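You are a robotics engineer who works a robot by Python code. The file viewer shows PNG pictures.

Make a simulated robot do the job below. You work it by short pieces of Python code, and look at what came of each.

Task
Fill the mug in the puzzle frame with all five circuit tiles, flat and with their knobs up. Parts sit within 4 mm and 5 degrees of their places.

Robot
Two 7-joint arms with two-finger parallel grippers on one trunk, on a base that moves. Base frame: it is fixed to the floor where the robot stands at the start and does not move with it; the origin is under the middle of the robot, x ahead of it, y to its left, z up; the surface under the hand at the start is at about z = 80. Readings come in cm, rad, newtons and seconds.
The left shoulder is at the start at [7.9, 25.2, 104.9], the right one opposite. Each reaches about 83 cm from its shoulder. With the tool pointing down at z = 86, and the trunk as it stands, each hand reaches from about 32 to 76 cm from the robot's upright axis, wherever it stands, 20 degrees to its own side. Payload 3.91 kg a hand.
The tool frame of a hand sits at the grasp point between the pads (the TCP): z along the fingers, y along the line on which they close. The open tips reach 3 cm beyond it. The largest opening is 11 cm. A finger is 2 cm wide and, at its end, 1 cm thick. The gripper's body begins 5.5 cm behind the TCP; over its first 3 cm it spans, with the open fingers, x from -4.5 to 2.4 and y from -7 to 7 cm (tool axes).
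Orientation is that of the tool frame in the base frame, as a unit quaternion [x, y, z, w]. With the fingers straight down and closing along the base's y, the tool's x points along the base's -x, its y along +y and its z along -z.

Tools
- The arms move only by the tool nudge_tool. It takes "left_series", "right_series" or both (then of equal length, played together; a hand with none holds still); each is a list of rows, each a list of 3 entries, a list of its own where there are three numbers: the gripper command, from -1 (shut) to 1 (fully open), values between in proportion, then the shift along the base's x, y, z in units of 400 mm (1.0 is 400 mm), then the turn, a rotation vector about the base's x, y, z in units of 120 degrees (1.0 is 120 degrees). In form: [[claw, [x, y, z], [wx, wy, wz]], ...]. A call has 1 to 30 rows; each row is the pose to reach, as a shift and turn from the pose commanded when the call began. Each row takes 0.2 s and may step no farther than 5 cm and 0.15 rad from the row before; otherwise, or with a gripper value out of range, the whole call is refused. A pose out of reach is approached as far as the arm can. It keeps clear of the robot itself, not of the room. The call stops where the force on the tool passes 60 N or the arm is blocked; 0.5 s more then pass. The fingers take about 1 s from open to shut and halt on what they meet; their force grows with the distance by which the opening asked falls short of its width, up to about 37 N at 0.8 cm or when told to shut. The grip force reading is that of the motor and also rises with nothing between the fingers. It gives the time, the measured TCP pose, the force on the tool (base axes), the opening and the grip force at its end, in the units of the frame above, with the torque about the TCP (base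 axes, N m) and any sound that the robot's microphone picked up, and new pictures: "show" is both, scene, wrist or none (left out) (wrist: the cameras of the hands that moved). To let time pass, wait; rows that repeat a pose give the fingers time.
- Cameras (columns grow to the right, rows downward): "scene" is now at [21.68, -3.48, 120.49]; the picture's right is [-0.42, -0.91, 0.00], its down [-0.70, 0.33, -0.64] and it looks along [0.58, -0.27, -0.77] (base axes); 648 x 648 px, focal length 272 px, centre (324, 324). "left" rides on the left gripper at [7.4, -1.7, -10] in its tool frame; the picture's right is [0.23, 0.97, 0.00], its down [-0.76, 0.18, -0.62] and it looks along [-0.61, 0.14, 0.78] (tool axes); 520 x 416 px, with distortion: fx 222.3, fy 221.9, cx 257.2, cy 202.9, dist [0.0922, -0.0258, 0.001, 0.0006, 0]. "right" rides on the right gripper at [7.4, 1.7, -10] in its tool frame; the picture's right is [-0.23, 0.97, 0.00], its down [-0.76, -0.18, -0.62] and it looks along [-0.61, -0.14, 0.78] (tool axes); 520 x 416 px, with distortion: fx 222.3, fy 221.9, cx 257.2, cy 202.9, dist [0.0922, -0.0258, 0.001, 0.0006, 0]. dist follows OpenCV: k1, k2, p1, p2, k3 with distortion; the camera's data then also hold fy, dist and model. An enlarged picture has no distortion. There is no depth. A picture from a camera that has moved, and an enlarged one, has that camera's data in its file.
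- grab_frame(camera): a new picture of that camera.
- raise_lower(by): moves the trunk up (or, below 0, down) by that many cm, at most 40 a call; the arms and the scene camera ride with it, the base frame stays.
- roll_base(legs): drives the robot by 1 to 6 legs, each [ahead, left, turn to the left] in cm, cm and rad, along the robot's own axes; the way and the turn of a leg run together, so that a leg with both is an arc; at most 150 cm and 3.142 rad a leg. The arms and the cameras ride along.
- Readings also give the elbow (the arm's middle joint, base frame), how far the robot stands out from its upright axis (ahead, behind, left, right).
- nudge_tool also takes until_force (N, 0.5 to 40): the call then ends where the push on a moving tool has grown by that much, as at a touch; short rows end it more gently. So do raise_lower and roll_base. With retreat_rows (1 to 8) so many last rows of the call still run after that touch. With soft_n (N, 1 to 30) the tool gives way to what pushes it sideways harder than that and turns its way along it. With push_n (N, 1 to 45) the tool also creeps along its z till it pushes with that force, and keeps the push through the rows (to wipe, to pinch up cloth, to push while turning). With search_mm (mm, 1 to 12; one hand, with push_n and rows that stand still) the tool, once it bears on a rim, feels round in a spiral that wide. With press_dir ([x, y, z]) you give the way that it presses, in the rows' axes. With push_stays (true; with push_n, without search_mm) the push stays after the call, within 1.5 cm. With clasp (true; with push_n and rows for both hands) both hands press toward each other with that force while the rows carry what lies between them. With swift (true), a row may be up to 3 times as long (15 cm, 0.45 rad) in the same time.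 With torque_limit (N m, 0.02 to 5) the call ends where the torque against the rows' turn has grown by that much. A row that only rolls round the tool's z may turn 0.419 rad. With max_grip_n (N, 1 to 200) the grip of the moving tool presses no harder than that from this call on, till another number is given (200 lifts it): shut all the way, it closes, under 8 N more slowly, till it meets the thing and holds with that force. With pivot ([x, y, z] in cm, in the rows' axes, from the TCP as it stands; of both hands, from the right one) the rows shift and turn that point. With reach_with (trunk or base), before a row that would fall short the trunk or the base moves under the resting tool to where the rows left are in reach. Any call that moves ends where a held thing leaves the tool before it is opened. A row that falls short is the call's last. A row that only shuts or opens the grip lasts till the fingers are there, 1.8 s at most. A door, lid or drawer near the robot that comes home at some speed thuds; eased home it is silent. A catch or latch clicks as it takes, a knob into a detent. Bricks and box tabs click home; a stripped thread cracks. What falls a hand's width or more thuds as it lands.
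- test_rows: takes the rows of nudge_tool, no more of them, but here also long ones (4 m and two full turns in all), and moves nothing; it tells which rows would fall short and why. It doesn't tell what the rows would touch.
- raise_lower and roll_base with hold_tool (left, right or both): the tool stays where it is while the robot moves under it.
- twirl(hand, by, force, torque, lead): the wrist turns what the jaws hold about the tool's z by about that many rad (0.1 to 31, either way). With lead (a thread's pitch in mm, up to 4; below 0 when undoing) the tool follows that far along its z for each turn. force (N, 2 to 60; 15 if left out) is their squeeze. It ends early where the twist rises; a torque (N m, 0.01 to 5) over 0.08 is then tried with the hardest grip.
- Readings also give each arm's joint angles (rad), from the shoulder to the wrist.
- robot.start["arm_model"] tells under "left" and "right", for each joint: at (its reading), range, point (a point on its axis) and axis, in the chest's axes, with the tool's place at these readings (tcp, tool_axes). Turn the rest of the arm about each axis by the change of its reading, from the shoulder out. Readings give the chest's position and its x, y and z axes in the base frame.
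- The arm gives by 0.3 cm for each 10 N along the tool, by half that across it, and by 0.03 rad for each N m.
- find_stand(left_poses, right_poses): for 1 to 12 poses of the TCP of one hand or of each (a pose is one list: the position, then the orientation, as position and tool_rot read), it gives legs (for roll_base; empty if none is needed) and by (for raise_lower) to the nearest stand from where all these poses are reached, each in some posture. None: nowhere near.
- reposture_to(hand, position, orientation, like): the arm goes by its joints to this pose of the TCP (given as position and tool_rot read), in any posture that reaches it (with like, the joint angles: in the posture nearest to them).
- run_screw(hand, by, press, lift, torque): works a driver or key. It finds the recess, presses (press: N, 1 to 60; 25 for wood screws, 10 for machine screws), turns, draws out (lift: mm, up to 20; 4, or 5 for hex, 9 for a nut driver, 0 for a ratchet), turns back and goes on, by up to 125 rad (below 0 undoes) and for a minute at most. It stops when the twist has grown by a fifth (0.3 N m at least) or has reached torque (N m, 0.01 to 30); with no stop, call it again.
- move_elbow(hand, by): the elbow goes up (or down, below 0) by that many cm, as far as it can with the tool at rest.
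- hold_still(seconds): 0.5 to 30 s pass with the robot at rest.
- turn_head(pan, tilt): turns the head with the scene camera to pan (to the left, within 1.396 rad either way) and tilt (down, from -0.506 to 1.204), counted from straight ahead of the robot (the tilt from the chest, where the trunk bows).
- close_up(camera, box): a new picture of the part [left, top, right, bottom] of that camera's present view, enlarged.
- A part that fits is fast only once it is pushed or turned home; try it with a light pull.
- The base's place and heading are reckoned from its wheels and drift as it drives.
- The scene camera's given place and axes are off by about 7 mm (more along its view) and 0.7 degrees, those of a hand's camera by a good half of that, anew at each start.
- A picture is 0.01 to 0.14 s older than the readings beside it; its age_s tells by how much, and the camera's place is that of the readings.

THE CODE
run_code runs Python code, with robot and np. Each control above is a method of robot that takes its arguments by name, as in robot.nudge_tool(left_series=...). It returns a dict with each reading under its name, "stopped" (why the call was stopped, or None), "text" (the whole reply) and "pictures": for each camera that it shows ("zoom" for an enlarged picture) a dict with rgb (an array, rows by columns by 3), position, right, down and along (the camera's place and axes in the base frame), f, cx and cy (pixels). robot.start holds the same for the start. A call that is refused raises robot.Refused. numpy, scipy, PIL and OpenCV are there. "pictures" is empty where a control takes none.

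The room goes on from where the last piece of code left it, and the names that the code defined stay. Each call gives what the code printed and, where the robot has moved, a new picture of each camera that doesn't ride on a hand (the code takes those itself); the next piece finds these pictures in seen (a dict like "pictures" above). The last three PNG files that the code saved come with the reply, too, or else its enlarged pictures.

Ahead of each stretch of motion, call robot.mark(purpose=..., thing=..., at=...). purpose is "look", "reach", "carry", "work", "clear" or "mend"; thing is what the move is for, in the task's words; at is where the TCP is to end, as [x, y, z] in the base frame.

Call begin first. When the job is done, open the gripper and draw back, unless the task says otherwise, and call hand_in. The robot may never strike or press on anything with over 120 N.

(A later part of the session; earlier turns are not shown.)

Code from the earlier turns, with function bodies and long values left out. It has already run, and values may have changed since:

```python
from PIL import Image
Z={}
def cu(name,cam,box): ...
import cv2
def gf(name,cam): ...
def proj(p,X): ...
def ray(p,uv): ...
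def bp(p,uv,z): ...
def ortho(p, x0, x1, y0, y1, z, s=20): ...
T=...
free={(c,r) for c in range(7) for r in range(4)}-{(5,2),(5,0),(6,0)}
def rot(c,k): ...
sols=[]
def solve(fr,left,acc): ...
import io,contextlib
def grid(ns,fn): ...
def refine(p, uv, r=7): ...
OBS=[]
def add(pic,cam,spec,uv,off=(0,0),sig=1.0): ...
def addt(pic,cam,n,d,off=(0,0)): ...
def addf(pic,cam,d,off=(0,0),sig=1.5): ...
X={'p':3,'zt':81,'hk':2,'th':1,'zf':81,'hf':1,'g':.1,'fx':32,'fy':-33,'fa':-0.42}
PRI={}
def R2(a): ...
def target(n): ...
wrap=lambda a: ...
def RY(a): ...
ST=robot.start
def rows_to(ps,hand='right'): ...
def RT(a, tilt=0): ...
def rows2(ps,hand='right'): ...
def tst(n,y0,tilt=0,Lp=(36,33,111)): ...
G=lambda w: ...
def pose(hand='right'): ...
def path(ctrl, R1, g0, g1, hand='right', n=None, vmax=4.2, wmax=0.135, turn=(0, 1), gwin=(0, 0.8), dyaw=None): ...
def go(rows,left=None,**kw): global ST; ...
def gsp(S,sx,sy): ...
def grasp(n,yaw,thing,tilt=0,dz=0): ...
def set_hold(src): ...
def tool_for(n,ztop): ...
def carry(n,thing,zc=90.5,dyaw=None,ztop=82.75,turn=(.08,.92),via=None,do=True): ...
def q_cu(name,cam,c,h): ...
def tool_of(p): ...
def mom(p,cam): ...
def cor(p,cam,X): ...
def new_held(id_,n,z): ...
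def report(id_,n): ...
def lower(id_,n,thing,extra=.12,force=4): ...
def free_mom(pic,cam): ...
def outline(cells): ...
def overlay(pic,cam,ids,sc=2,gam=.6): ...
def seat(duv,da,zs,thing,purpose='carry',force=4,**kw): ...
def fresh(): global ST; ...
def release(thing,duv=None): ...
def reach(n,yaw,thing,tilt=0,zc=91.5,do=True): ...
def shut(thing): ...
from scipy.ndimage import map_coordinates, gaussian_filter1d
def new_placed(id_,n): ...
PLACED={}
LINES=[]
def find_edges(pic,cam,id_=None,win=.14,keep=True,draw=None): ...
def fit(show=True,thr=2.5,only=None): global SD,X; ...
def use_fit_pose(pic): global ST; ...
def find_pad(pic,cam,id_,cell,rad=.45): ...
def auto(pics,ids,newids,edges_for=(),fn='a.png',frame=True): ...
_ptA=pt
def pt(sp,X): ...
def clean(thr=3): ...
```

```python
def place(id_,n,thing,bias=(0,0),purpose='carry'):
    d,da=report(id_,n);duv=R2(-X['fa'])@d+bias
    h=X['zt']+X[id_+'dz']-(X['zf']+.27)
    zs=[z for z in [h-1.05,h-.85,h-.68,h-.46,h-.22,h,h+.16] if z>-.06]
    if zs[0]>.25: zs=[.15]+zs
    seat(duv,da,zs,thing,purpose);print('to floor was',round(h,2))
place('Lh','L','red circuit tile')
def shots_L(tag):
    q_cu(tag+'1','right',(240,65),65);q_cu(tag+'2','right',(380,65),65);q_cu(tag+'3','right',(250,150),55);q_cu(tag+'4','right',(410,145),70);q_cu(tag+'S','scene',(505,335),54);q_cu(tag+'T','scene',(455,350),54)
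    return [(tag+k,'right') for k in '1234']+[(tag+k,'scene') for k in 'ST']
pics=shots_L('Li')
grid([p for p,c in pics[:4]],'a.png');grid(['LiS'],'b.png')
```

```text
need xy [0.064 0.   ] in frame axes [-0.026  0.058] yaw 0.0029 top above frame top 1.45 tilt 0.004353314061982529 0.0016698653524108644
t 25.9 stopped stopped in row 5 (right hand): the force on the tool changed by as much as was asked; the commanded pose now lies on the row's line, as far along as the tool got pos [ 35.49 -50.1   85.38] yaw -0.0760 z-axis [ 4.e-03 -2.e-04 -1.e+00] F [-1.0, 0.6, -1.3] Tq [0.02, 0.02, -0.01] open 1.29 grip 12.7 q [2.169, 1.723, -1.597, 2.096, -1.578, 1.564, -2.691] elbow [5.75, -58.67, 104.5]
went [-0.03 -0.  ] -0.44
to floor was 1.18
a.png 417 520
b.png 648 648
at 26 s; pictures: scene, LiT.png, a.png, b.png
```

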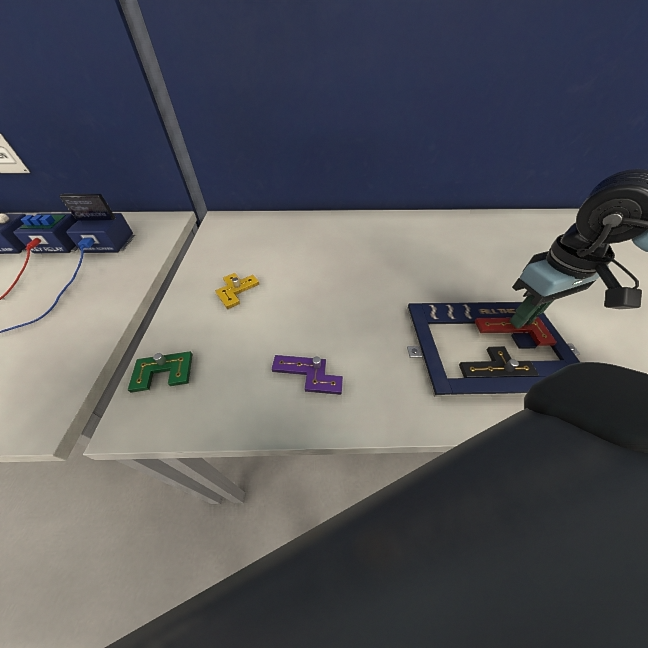

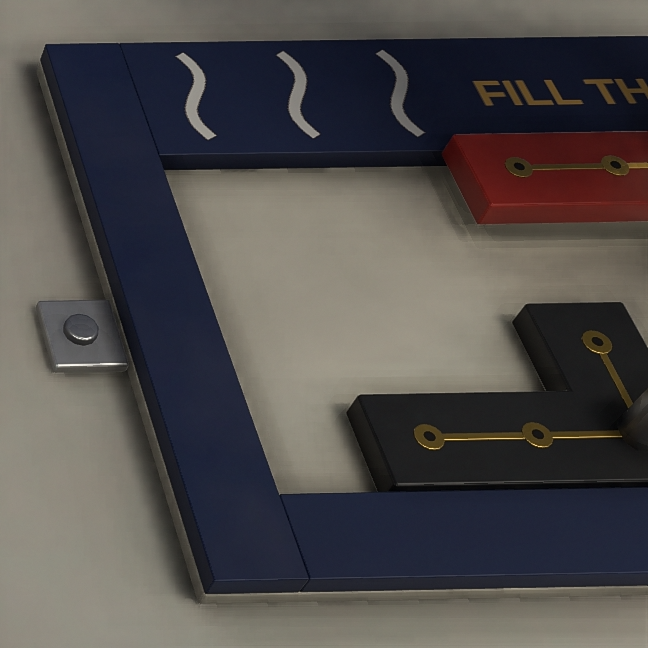

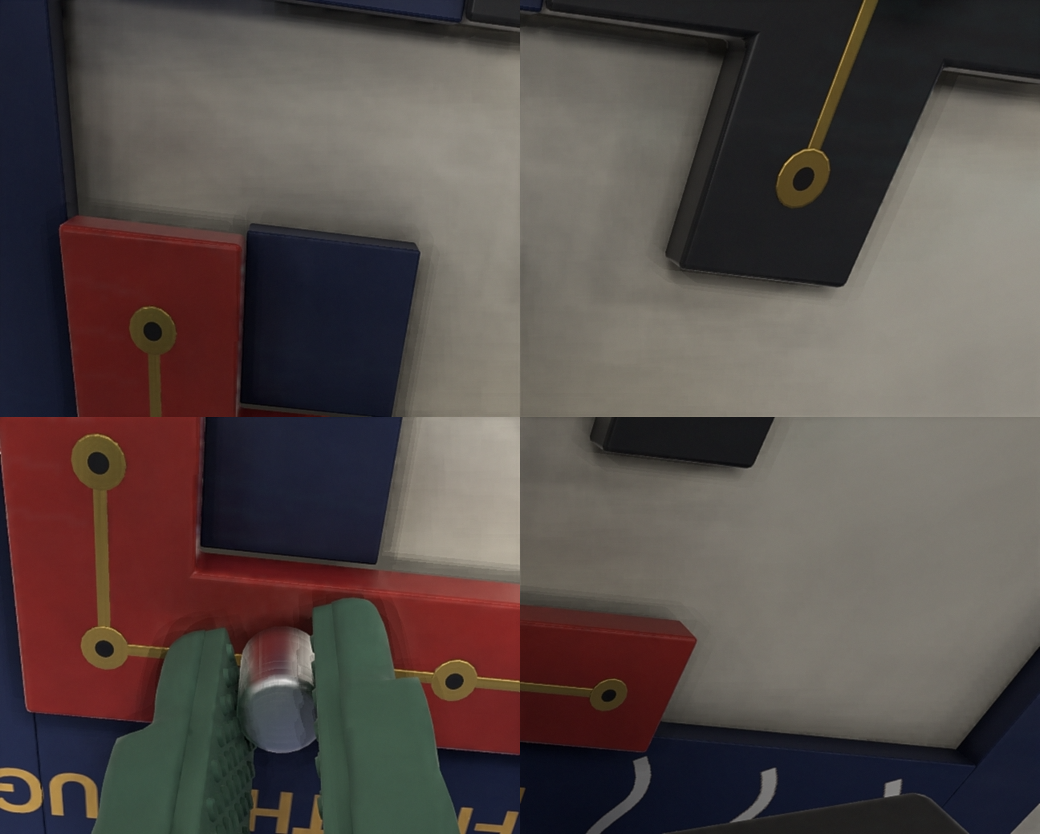

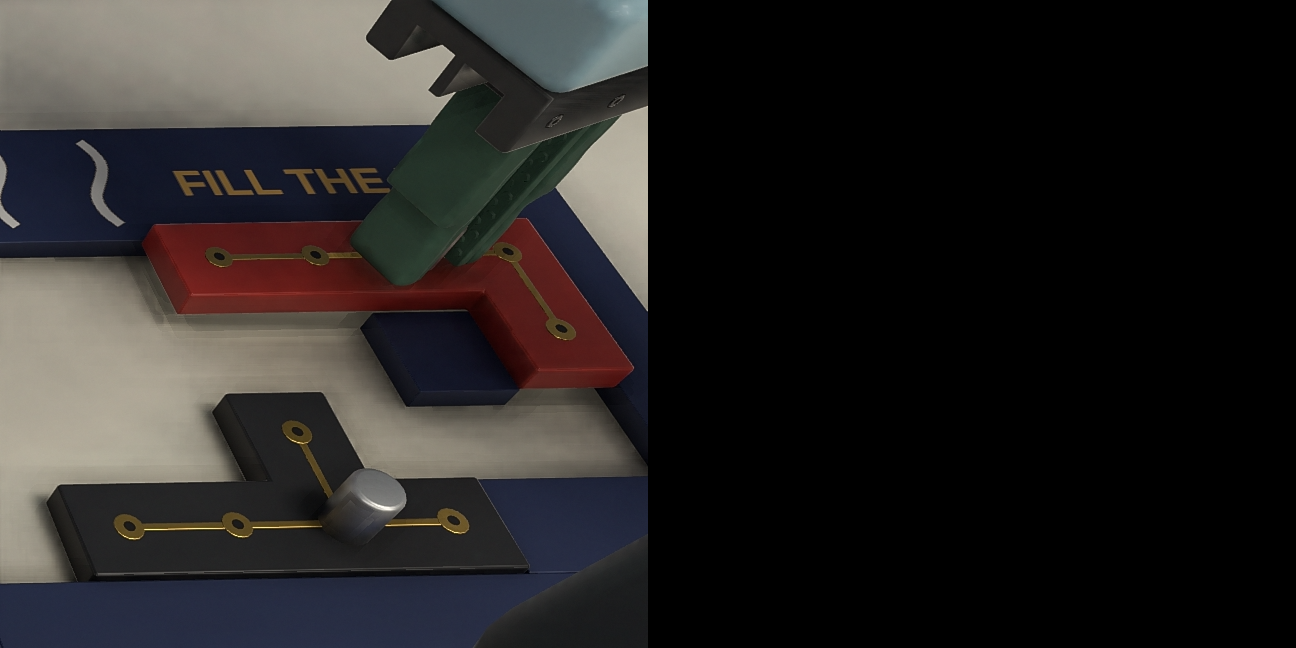

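```python
def copy_held(new,old,dz=0):
    for k in ['x','y','a','dz','tu','tv']: X[new+k]=X[old+k]
    X[new+'dz']+=dz;PRI[new+'tu']=(0,.01);PRI[new+'tv']=(0,.01)
copy_held('Li','Lh',-.45)
auto(pics,['Li','Yp'],['Li'],['Li']);clean();fit(False)
report('Lh','L');report('Li','L')
q_cu('Lz1','right',(240,110),35);q_cu('Lz2','scene',(540,340),20)
Image.fromarray(overlay('Lz1','right',['Li'])).save('b.png');Image.fromarray(overlay('LiS','scene',['Li'])).save('c.png')
```

```text
n 142 rms 0.90
LiS ('F', -0.5, -0.5, -1, -1, 't') [-5.3]
LiS ('F', -0.5, -0.5, -1, -1, 't') [-5.2]
LiT ('F', -0.5, -0.5, -1, -1, 't') [-5.4]
LiT ('F', -0.5, -0.5, -1, -1, 't') [-5.1]
a.png 417 520
s_a.png 648 648
n 802 rms 0.38
need xy [0.063 0.001] in frame axes [-0.026  0.058] yaw 0.0029 top above frame top 1.45 tilt 0.004058152989447964 0.0017792358339522145
need xy [-0.04  -0.027] in frame axes [ 0.041 -0.026] yaw -0.0026 top above frame top 0.97 tilt 0.0040262428444326984 -0.00129584221521658
at 26 s; pictures: Lz2.png, b.png, c.png
```

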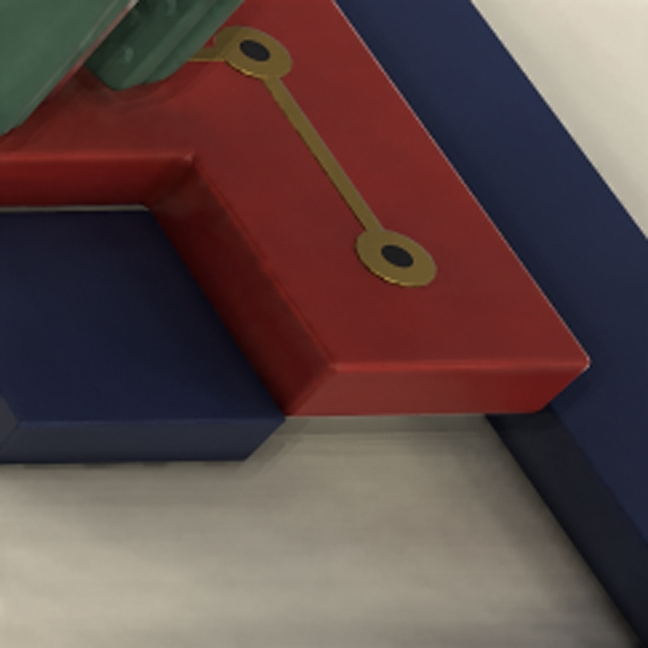

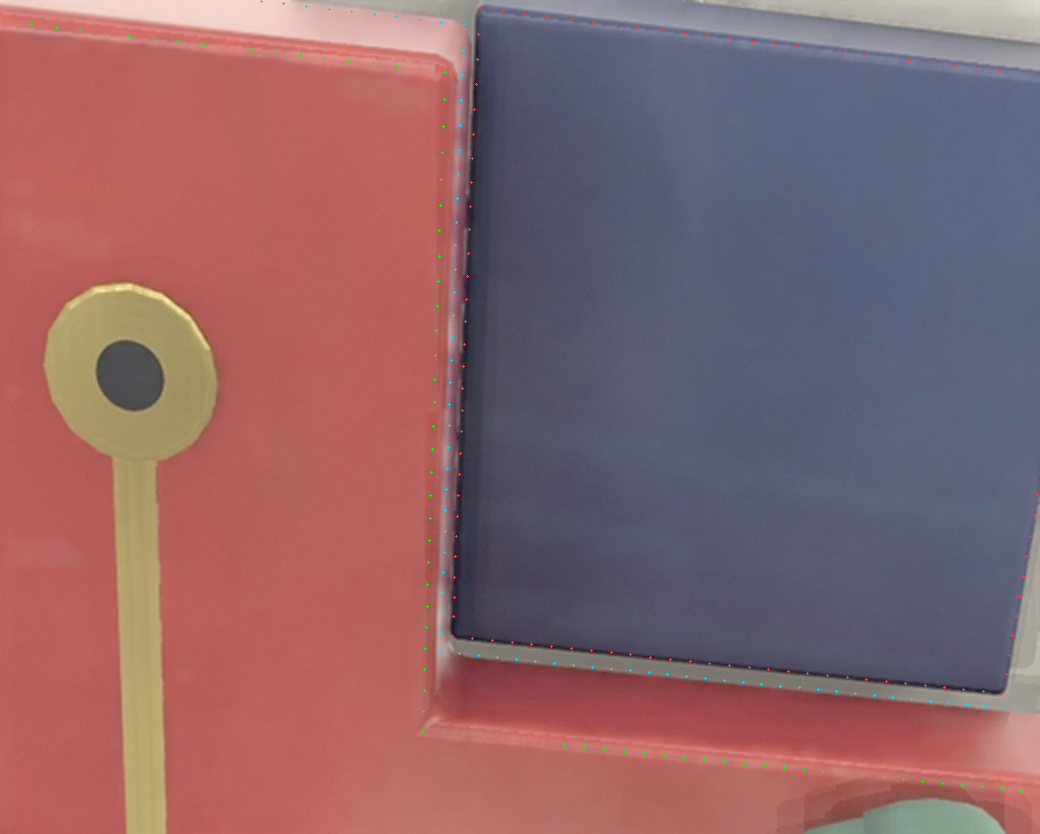

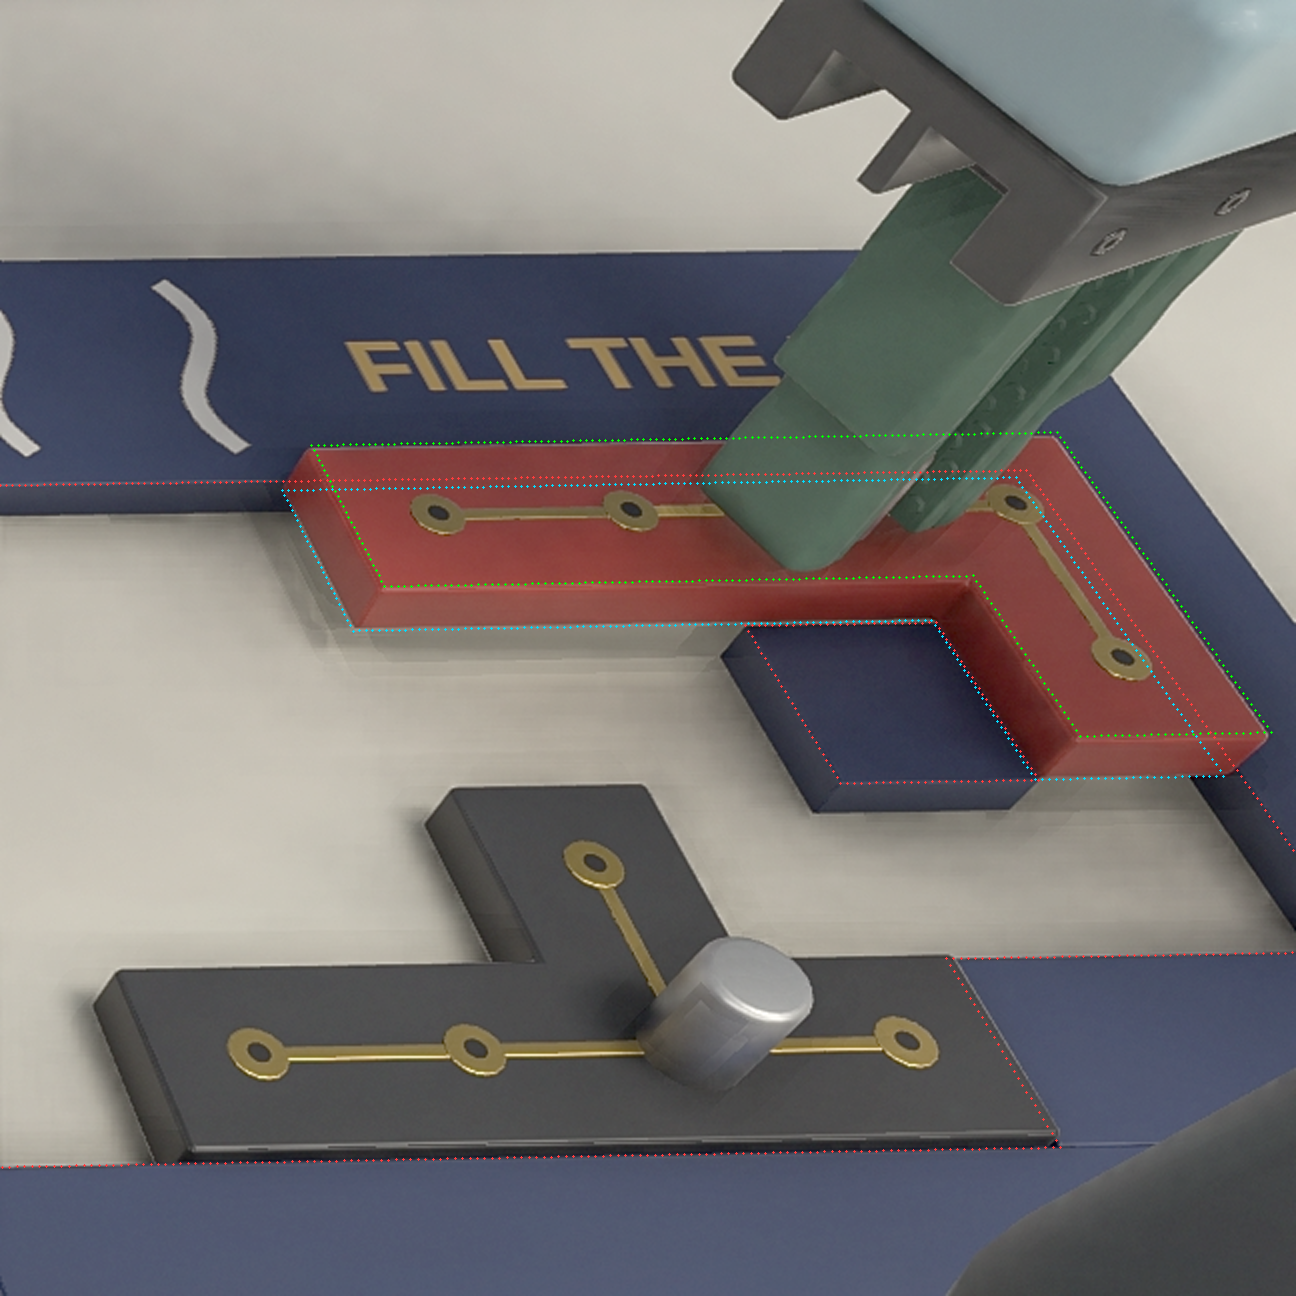

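```python
def slide_in(duv,da,thing,push=3.5,over=2.0):
    fresh();p0=pose()[0];d=R2(X['fa'])@np.array(duv)
    fs=[.5,1.,1.4,over*.87,over,over*.87,1.4,1.2,1.1]
    rows=[[-1.,[f*d[0]/40,f*d[1]/40,0],[0,0,min(f,1)*da/np.radians(120)]] for f in fs]
    robot.mark(purpose='work',thing=thing,at=[float(v) for v in p0+[*d,-.7]])
    go(rows,push_n=push);print(ST['text'].split('\n')[-1]);fresh();w=pose()[0]-p0;print('went',(R2(-X['fa'])@w[:2]).round(2),w[2].round(2))
slide_in([.041,-.028],-.0026,'red circuit tile')
pics=shots_L('Lj')
copy_held('Lj','Li',-.7 if pose()[0][2]<85 else 0)
auto(pics,['Lj','Yp'],['Lj'],[]);clean();report('Lj','L')
```

```text
t 27.9 stopped None pos [ 35.64 -50.33  84.7 ] yaw -0.0760 z-axis [ 4.e-03 -2.e-04 -1.e+00] F [-0.3, -0.3, 3.2] Tq [0.03, 0.05, -0.01] open 1.29 grip 12.1 q [2.154, 1.724, -1.606, 2.094, -1.587, 1.541, -2.695] elbow [5.79, -58.55, 104.58]
head pan, tilt: [-0.438, 0.876]
went [0.12 0.12] -0.71
n 68 rms 1.26
LjS ('F', -0.5, -0.5, -1, -1, 't') [-5.2]
LjS ('F', -0.5, -0.5, -1, -1, 't') [-5.2]
LjT ('F', -0.5, -0.5, -1, -1, 't') [-5.5]
LjT ('F', -0.5, -0.5, -1, -1, 't') [-4.8]
a.png 417 520
s_a.png 648 648
need xy [-0.008  0.041] in frame axes [-0.034 -0.023] yaw -0.0014 top above frame top 0.29 tilt 0.0008889478305178379 -0.0004376655066309112
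at 28 s; pictures: scene, LjT.png, a.png, s_a.png
```

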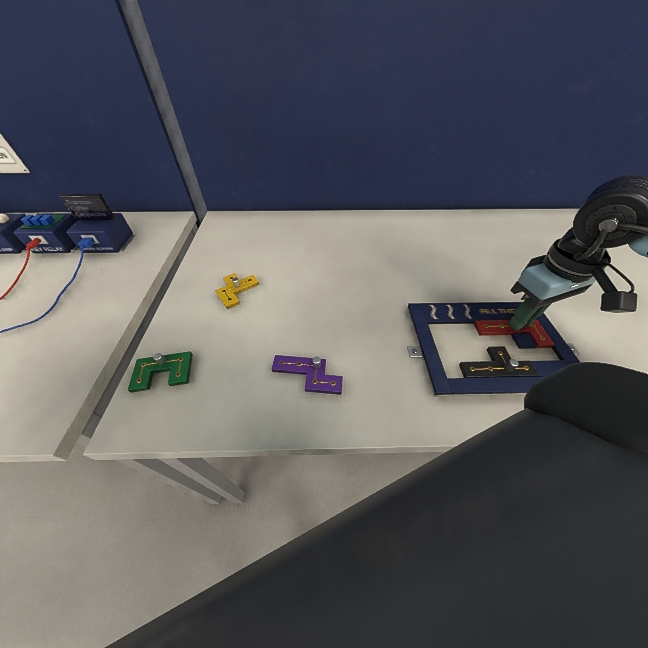

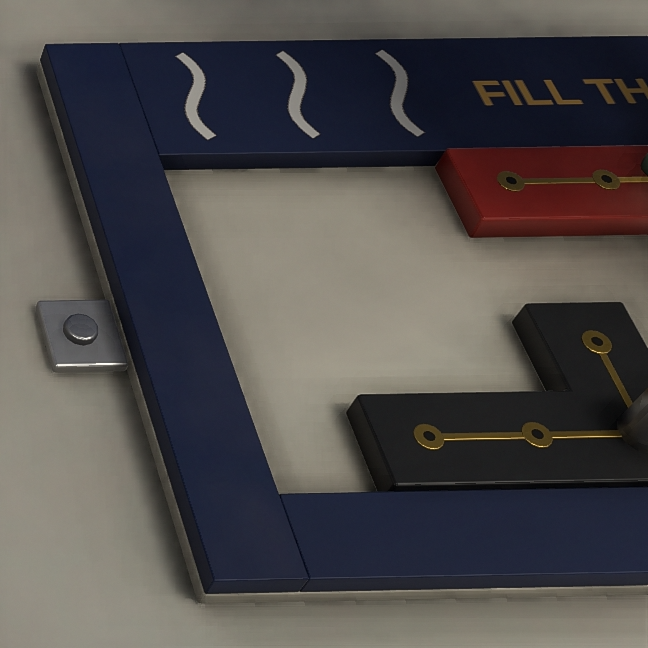

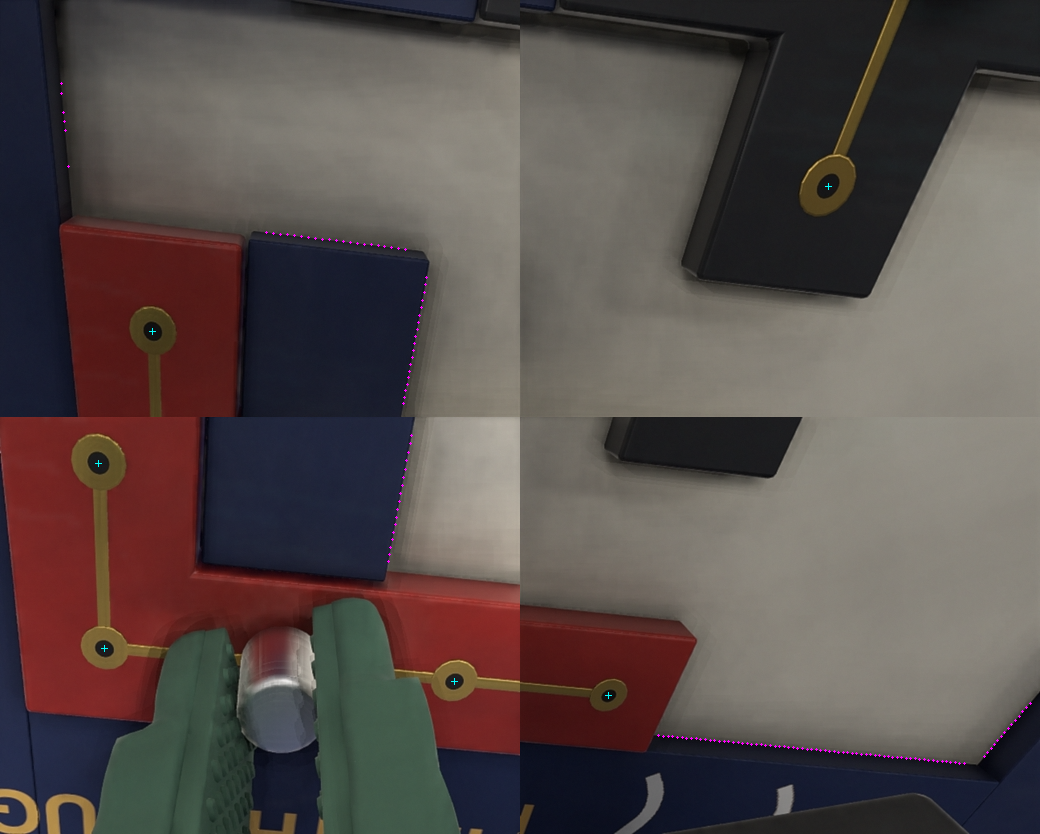

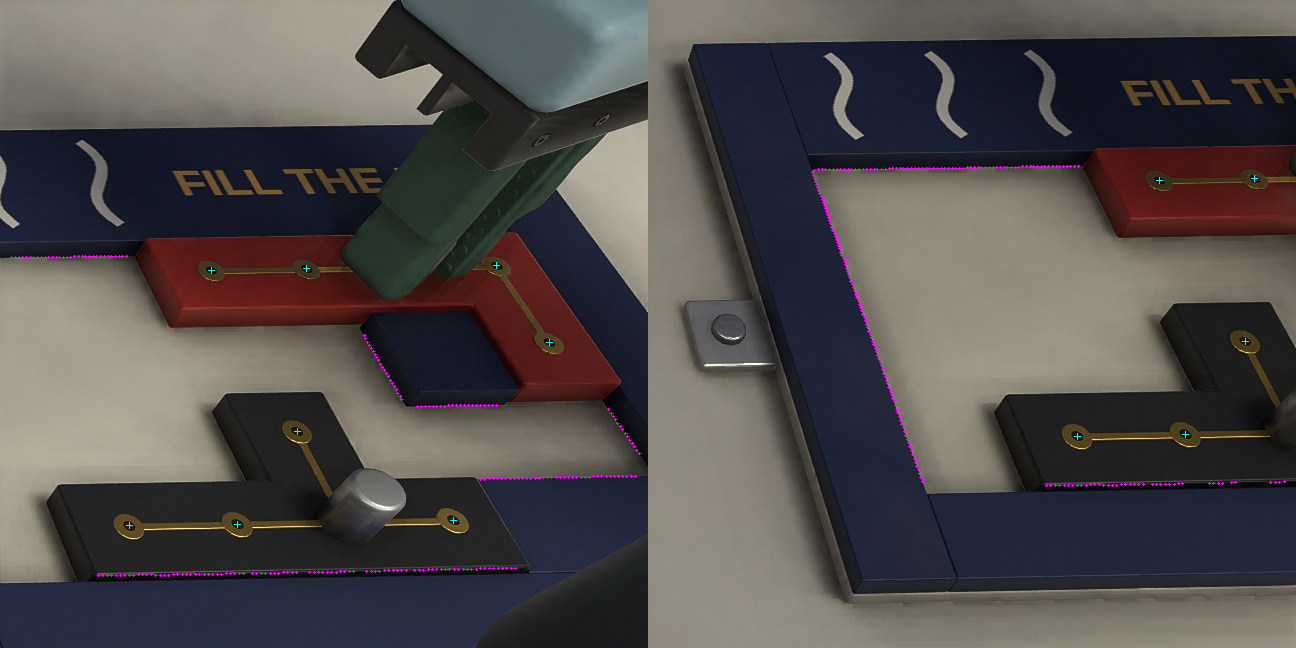

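```python
release('red circuit tile')
_=reach('U',-.45,'green circuit tile')
print(pose()[0],pose()[2])
q_cu('U1','right',(255,120),100);q_cu('S12','scene',(165,365),54)
```

```text
t 28.5 stopped None pos [ 35.63 -50.2   84.61] yaw -0.0820 z-axis [ 2.e-03 -1.e-04 -1.e+00] F [0.2, -0.3, 0.9] Tq [0.01, 0.0, 0.0] open 3.6 grip 0.0 q [2.152, 1.723, -1.606, 2.094, -1.588, 1.539, -2.688] elbow [5.79, -58.55, 104.58]
left_mean force: [-0.1, 0.17, -0.19]
right_mean force: [0.27, 0.26, 1.26]
22 every row is in reach [55.42373139 10.71503346 84.15      ]
[(35.7, -50.2, 85.9, 0.0), (35.7, -50.2, 88.7, 0.0), (36.4, -48.0, 90.7, -0.0), (37.5, -44.4, 91.0, -0.0), (38.7, -40.9, 91.2, -0.1), (39.8, -37.3, 91.3, -0.1), (41.0, -33.8, 91.4, -0.1), (42.1, -30.2, 91.4, -0.1), (43.3, -26.6, 91.5, -0.1), (44.5, -23.1, 91.5, -0.2), (45.6, -19.5, 91.5, -0.2), (46.8, -16.0, 91.5, -0.2), (47.9, -12.4, 91.5, -0.2), (49.1, -8.8, 91.4, -0.3), (50.2, -5.3, 91.4, -0.3), (51.4, -1.7, 91.3, -0.3), (52.5, 1.9, 91.2, -0.3), (53.7, 5.4, 91.0, -0.4), (54.9, 9.0, 90.6, -0.4), (55.4, 10.7, 88.3, -0.4), (55.4, 10.7, 85.5, -0.4), (55.4, 10.7, 84.2, -0.4)]
t 33.4 stopped None pos [55.51 10.65 84.11] yaw -0.4497 z-axis [-0.0043 -0.0011 -1.    ] F [-0.5, -0.6, 0.0] Tq [0.0, 0.02, 0.01] open 3.6 grip 0.1 q [2.115, -0.192, -1.593, 0.946, -1.581, 1.543, -1.555] elbow [40.0, -16.0, 103.98]
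[55.51652594 10.68515294 84.04126913] -0.4491374977578841
at 33 s; pictures: scene, U1.png, S12.png
```

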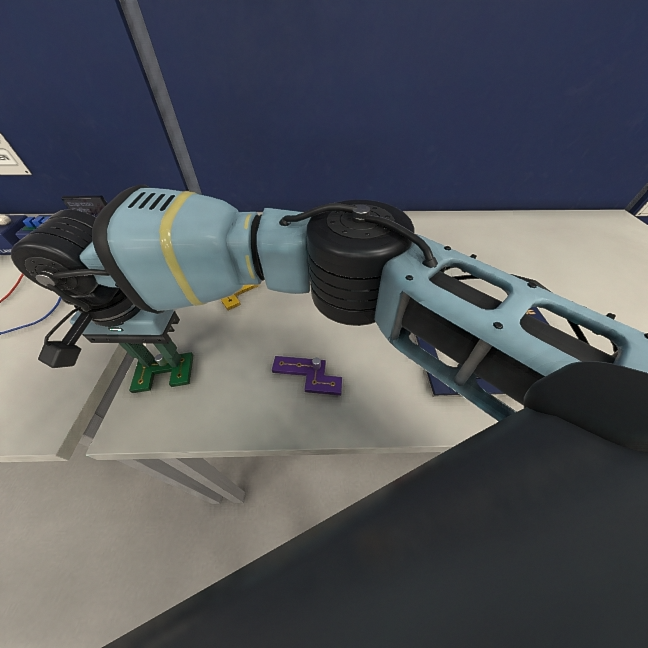

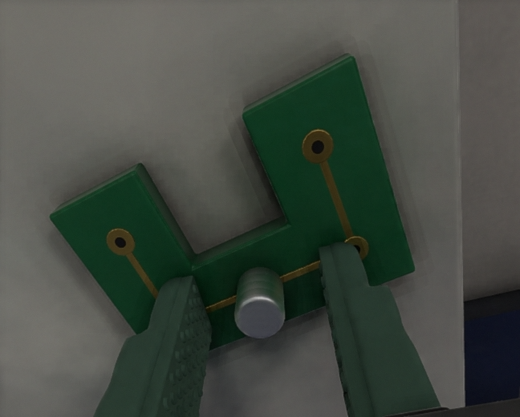

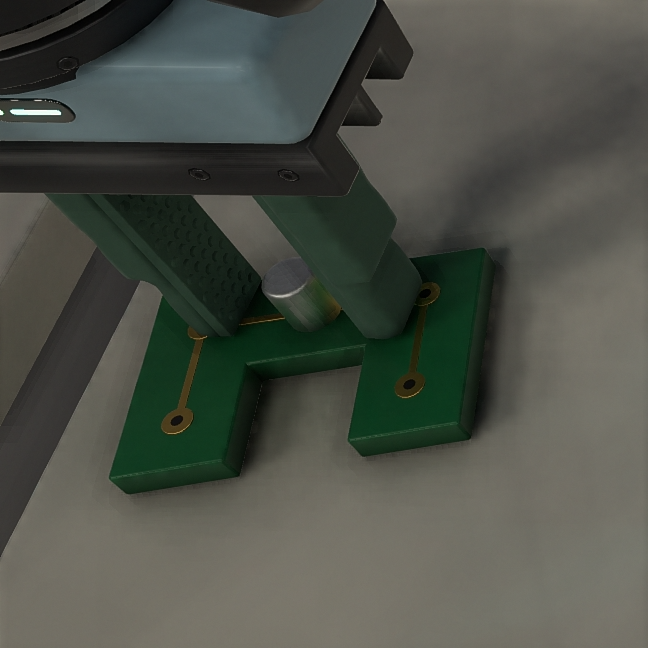

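```python
shut('green circuit tile')
def grip_fit(n,c=(255,120),h=100):
    id_=n+'2';X.update({id_+k:X[n+k] for k in 'xya'})
    q_cu(id_+'g','right',c,h)
    auto([(id_+'g','right')],[id_],[id_],[id_],frame=False)
    print([round(X[id_+k]-X[n+k],3) for k in 'xya'],'pads',sum(o[5]==id_+'g' for o in OBS))
    use_fit_pose(id_+'g');set_hold(id_)
grip_fit('U')
carry('U','green circuit tile',ztop=X['zf']+1.75,zc=91.5,do=False)
```

```text
t 35.3 stopped None pos [55.51 10.61 84.13] yaw -0.4478 z-axis [-0.0035  0.0028 -1.    ] F [0.4, 0.8, 0.2] Tq [-0.08, -0.01, -0.04] open 1.34 grip 11.1 q [2.115, -0.187, -1.592, 0.953, -1.583, 1.539, -1.552] elbow [39.88, -16.23, 103.87]
left_mean force: [0.03, -0.15, -0.35]
right_mean force: [0.02, -0.18, 0.22]
n 22 rms 1.26
U2g ('C', 'U2', -1.5, -1.5, -1, -1, 'b') [-2.9]
U2g ('C', 'U2', -1.5, -1.5, -1, -1, 'b') [-3.]
U2g ('C', 'U2', 0.5, -1.5, -1, -1, 'b') [-2.7]
a.png 417 520
[-0.101, 0.12, -0.002] pads 4
reading [55.45 10.7  84.02] fit [55.39 10.79 84.  ]
tile in tool [0.068 0.011 3.112]
18 every row is in reach [ 40.44956235 -39.17154015  86.09223114]
[(55.3, 10.6, 85.2, 0.0), (54.9, 9.2, 87.3, 0.0), (54.0, 6.3, 89.0, -0.0), (53.1, 3.0, 90.0, -0.0), (52.1, -0.3, 90.7, -0.0), (51.1, -3.6, 91.1, -0.0), (50.1, -6.9, 91.3, -0.1), (49.1, -10.3, 91.5, -0.1), (48.1, -13.7, 91.5, -0.1), (47.1, -17.0, 91.5, -0.1), (46.1, -20.4, 91.4, -0.1), (45.1, -23.7, 91.3, -0.1), (44.1, -27.1, 91.0, -0.1), (43.1, -30.4, 90.6, -0.1), (42.1, -33.7, 90.0, -0.2), (41.1, -36.9, 88.9, -0.2), (40.5, -38.8, 87.3, -0.2), (40.4, -39.2, 86.1, -0.2)]
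at 35 s; pictures: scene, U2g.png, a.png
```

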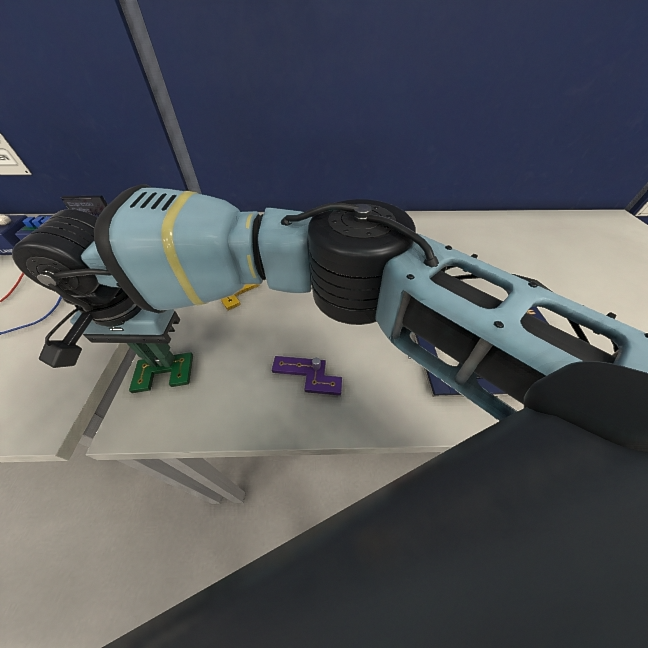

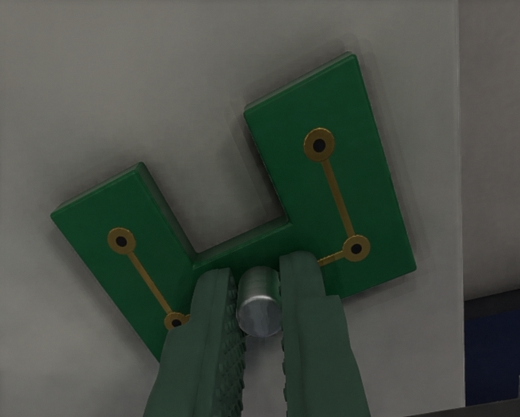

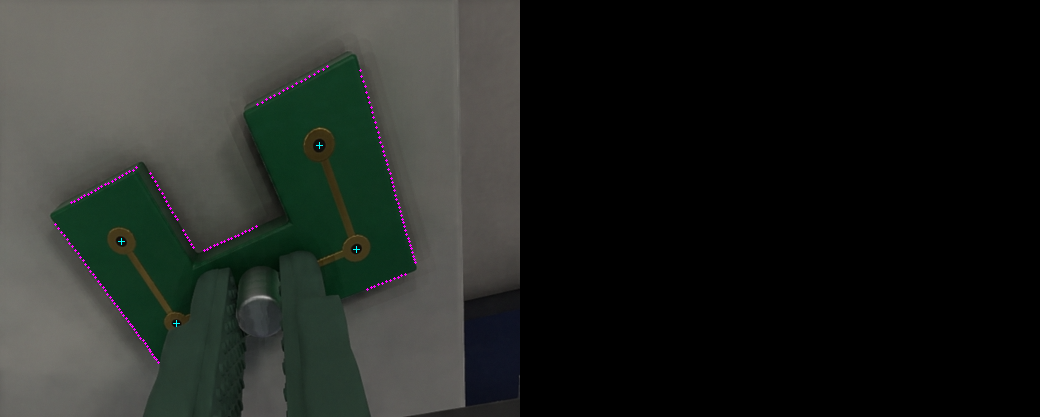

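```python
clean(2.2)
carry('U','green circuit tile',ztop=X['zf']+1.75,zc=91.5)
fresh();gf('R9','right')
def shots(tag,boxes=(((130,100),100),((390,100),100),((255,100),95),((260,165),60)),sb=((450,345),(505,345))):
    o=[]
    for i,(c,h) in enumerate(boxes): q_cu(tag+str(i),'right',c,h);o.append((tag+str(i),'right'))
    for i,c in enumerate(sb): q_cu(tag+'S%d'%i,'scene',c,54);o.append((tag+'S%d'%i,'scene'))
    return o
pics=shots('Uh');new_held('Uh','U',X['zf']+1.75);new_placed('Lp','L')
auto(pics,['Uh','Yp','Lp'],['Uh','Lp'],[]);clean();fit(False)
report('Uh','U');report('Lp','L');report('Yp','Y')
```

```text
18 every row is in reach [ 40.44956235 -39.17154015  86.09223114]
[(55.3, 10.6, 85.2, 0.0), (54.9, 9.2, 87.3, 0.0), (54.0, 6.3, 89.0, -0.0), (53.1, 3.0, 90.0, -0.0), (52.1, -0.3, 90.7, -0.0), (51.1, -3.6, 91.1, -0.0), (50.1, -6.9, 91.3, -0.1), (49.1, -10.3, 91.5, -0.1), (48.1, -13.7, 91.5, -0.1), (47.1, -17.0, 91.5, -0.1), (46.1, -20.4, 91.4, -0.1), (45.1, -23.7, 91.3, -0.1), (44.1, -27.1, 91.0, -0.1), (43.1, -30.4, 90.6, -0.1), (42.1, -33.7, 90.0, -0.2), (41.1, -36.9, 88.9, -0.2), (40.5, -38.8, 87.3, -0.2), (40.4, -39.2, 86.1, -0.2)]
t 39.3 stopped None pos [ 40.35 -39.26  86.17] yaw -0.6074 z-axis [-0.0051  0.0037 -1.    ] F [0.1, -0.3, -1.0] Tq [-0.01, -0.01, 0.0] open 1.33 grip 15.0 q [2.04, 1.421, -1.468, 2.155, -1.576, 1.583, -1.801] elbow [15.9, -57.76, 104.6]
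R9 {'position': array([ 35.48, -33.66,  96.12]), 'right': array([ 0.7426,  0.6697, -0.0017]), 'down': array([ 0.5274, -0.5833,  0.6177]), 'along': array([ 0.4126, -0.4597, -0.7864]), 'f': 222.3, 'cx': 257.2, 'cy': 202.9, 'fy': 221.9, 'dist': array([ 0.0922, -0.0258,  0.001 ,  0.0006,  0.    ]), 'model': 'radial', 'age_s': 0.045}
Traceback (most recent call last):
  File "code39", line 11, in <module>
    auto(pics,['Uh','Yp','Lp'],['Uh','Lp'],[]);clean();fit(False)
    ~~~~^^^^^^^^^^^^^^^^^^^^^^^^^^^^^^^^^^^^^^
  File "code32", line 38, in auto
    if frame: find_edges(pic,cam,None,win=.25 if it==0 else .1,draw=d)
              ~~~~~~~~~~^^^^^^^^^^^^^^^^^^^^^^^^^^^^^^^^^^^^^^^^^^^^^^
  File "code30", line 54, in find_edges
    half=(sig[i-10]+sig[i+10])/2;seg=sig[i-10:i+11];j=np.argmax(seg>=half)
                                                      ~~~~~~~~~^^^^^^^^^^^
ValueError: attempt to get argmax of an empty sequence
at 39 s; pictures: scene, Uh3.png, UhS0.png, UhS1.png
```

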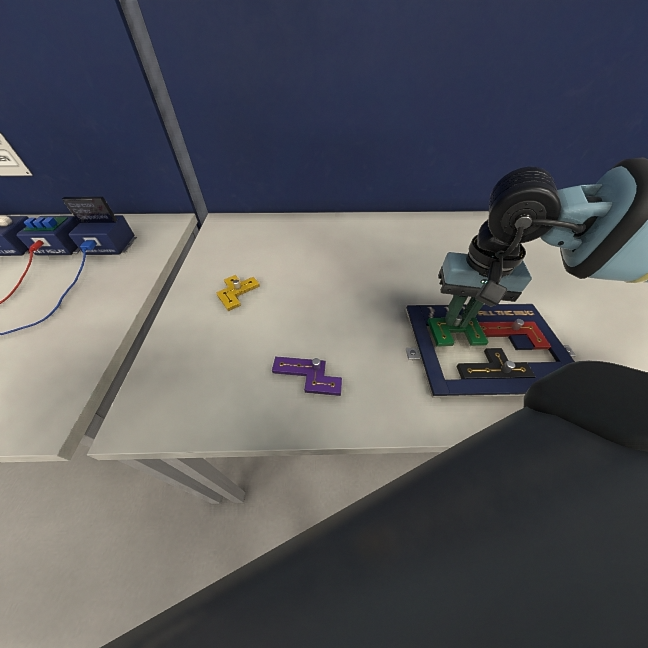

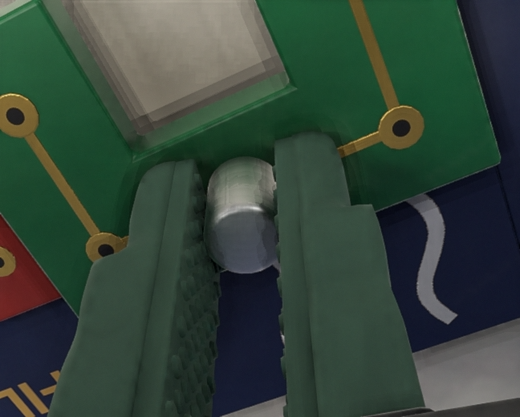

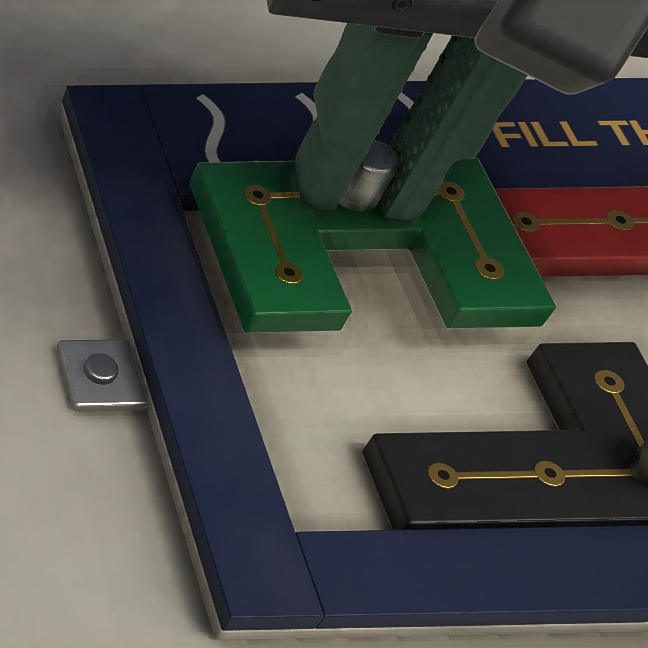

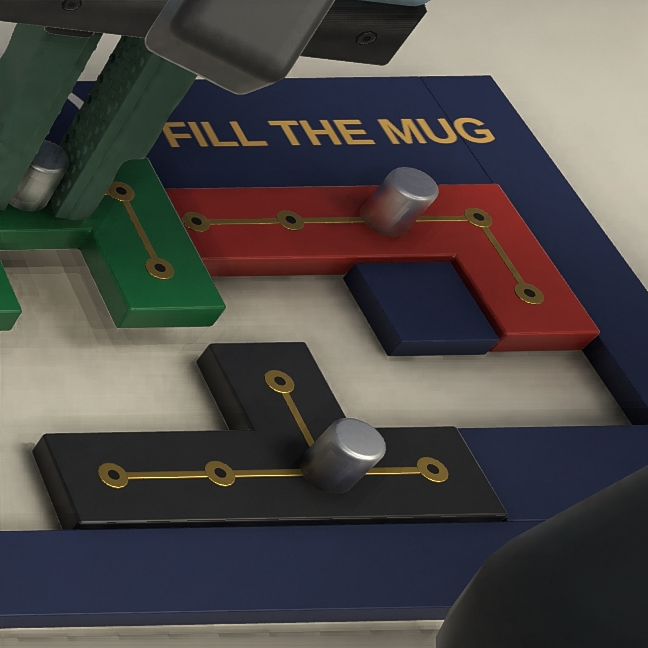

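```python
print(ST['robot x, y, heading'],ST['chest position'],ST['chest axes'],Z['UhS0']['position'],Z['UhS0']['along'])
def find_edges(pic,cam,id_=None,win=.14,keep=True,draw=None):
    p=Z[pic];c=cor(p,cam,X);im=p['rgb'].astype(float);H,W=im.shape[:2];out=[]
    occ=set()
    for n,k,o,S in sols[0]:
        if n in PLACED.values(): occ|=S
    loops=outline(free) if id_ is None else outline(T[id_[0]])
    for lp in loops:
        for (q0,s0),(q1,s1) in zip(lp,lp[1:]+lp[:1]):
            mk=(lambda q,s,h:('F',*q,*s,h)) if id_ is None else (lambda q,s,h:('C',id_,*q,*s,h))
            A,B=pt(mk(q0,s0,'t'),X),pt(mk(q1,s1,'t'),X);e=(B-A)/np.linalg.norm(B-A)
            nrm=np.array([e[1],-e[0],0])*(-1 if id_ is None else 1)
            h='b' if (c['position']-A)@nrm>0 else 't'
            sa,sb=mk(q0,s0,h),mk(q1,s1,h);A,B=pt(sa,X),pt(sb,X);L=np.linalg.norm(B-A)
            pts=[]
            for t in np.arange(.25,L-.25,.12):
                M=A+e*t
                if (M-c['position'])@c['along']<3: continue
                if id_ is None and tuple(np.round(R2(-X['fa'])@((M+nrm)[:2]-[X['fx'],X['fy']])/3).astype(int)) in occ: continue
                u0,u1,u2=proj(c,[M,M+e*.1,M+nrm*.1]);d=(u1-u0)/np.linalg.norm(u1-u0);nn=np.array([-d[1],d[0]]);sc=(u2-u0)@nn/.1
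                nn*=np.sign(sc);w=max(4,abs(sc)*win)
                if not(w+5<u0[0]<W-w-5 and w+5<u0[1]<H-w-5): continue
                ss=np.arange(-w-4,w+4.01,.25);Q=u0+ss[:,None]*nn
                pr=np.stack([np.mean([map_coordinates(im[...,j],[Q[:,1]+o*d[1],Q[:,0]+o*d[0]],order=1) for o in(-1,0,1)],0) for j in range(3)],1)
                sig=pr[:,0]+pr[:,1] if id_ is None else pr.min(1)*2
                gr=gaussian_filter1d(np.log(sig+25),3,order=1);gr[:16]=0;gr[-16:]=0;i=gr.argmax()
                if gr[i]<=0: continue
                a,b=pr[i-12],pr[i+12]
                grey=(b.max()-b.min())<.28*b.max() and b.mean()>42
                if id_ is None: solid=a[2]>=a[1]-1 and a[0]<.62*b[0] and a[1]<.66*b[1]
                else: solid=a.min()<.62*b.min() and (id_[0]=='U' or not(a[1]>a[0]*1.25 and a[1]>a[2]*1.1))
                if not(grey and solid): continue
                half=(sig[i-10]+sig[i+10])/2;seg=sig[i-10:i+11];j=np.argmax(seg>=half)
                if j==0: continue
                sx=ss[i-10+j-1]+.25*(half-seg[j-1])/(seg[j]-seg[j-1])
                pts.append((t,sx,*(u0+sx*nn),*u0,*nn))
            if len(pts)<6: continue
            pts=np.array(pts);m=np.abs(pts[:,1]-np.median(pts[:,1]))<2.5
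            for _ in range(3):
                if m.sum()<6: break
                co=np.polyfit(pts[m,0],pts[m,1],1);m=np.abs(pts[:,1]-np.polyval(co,pts[:,0]))<.7
            if m.sum()<6 or m.mean()<.5: continue
            for r_ in pts[m][[0,-1]]:
                uv=r_[4:6]+np.polyval(co,r_[0])*r_[6:8];out.append((p,cam,sa,sb,uv,1.0,pic,r_[0]/L))
            if draw is not None:
                for r_ in pts[m]: cv2.circle(draw,(int(round(r_[2])),int(round(r_[3]))),1,(255,0,255),-1)
    if keep: LINES.extend(out)
    return out
auto(pics,['Uh','Yp','Lp'],['Uh','Lp'],[]);clean();fit(False)
report('Uh','U');report('Lp','L');report('Yp','Y')
for pic,cam in [('UhS0','scene'),('Uh0','right')]: print([round(X[mom(Z[pic],cam)+str(i)],4) for i in range(6)])
```

```text
[0.14, -0.03, 0.001] [6.16, -0.06, 106.45] [[0.8408, 0.0, -0.5414], [0.0, 1.0, 0.0], [0.5414, 0.0, 0.8408]] [ 21.56  -3.48 121.01] [ 0.5801 -0.2718 -0.7679]
n 90 rms 0.12
a.png 417 520
s_a.png 648 648
n 974 rms 0.35
need xy [-0.027  0.045] in frame axes [-0.03  -0.042] yaw -0.0082 top above frame top 1.79 tilt -0.0021966578906777736 -0.0013275888945690822
need xy [-0.009  0.052] in frame axes [-0.044 -0.029] yaw 0.0005 top above frame top -0.34 tilt None None
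need xy [0.007 0.038] in frame axes [-0.038 -0.009] yaw 0.0004 top above frame top -0.34 tilt None None
[0.0045, 0.0012, -0.0008, -0.0001, 0.0001, 0.0001]
[-0.0068, -0.0144, -0.0157, 0.0003, 0.0011, -0.0008]
at 39 s; pictures: a.png, s_a.png
```

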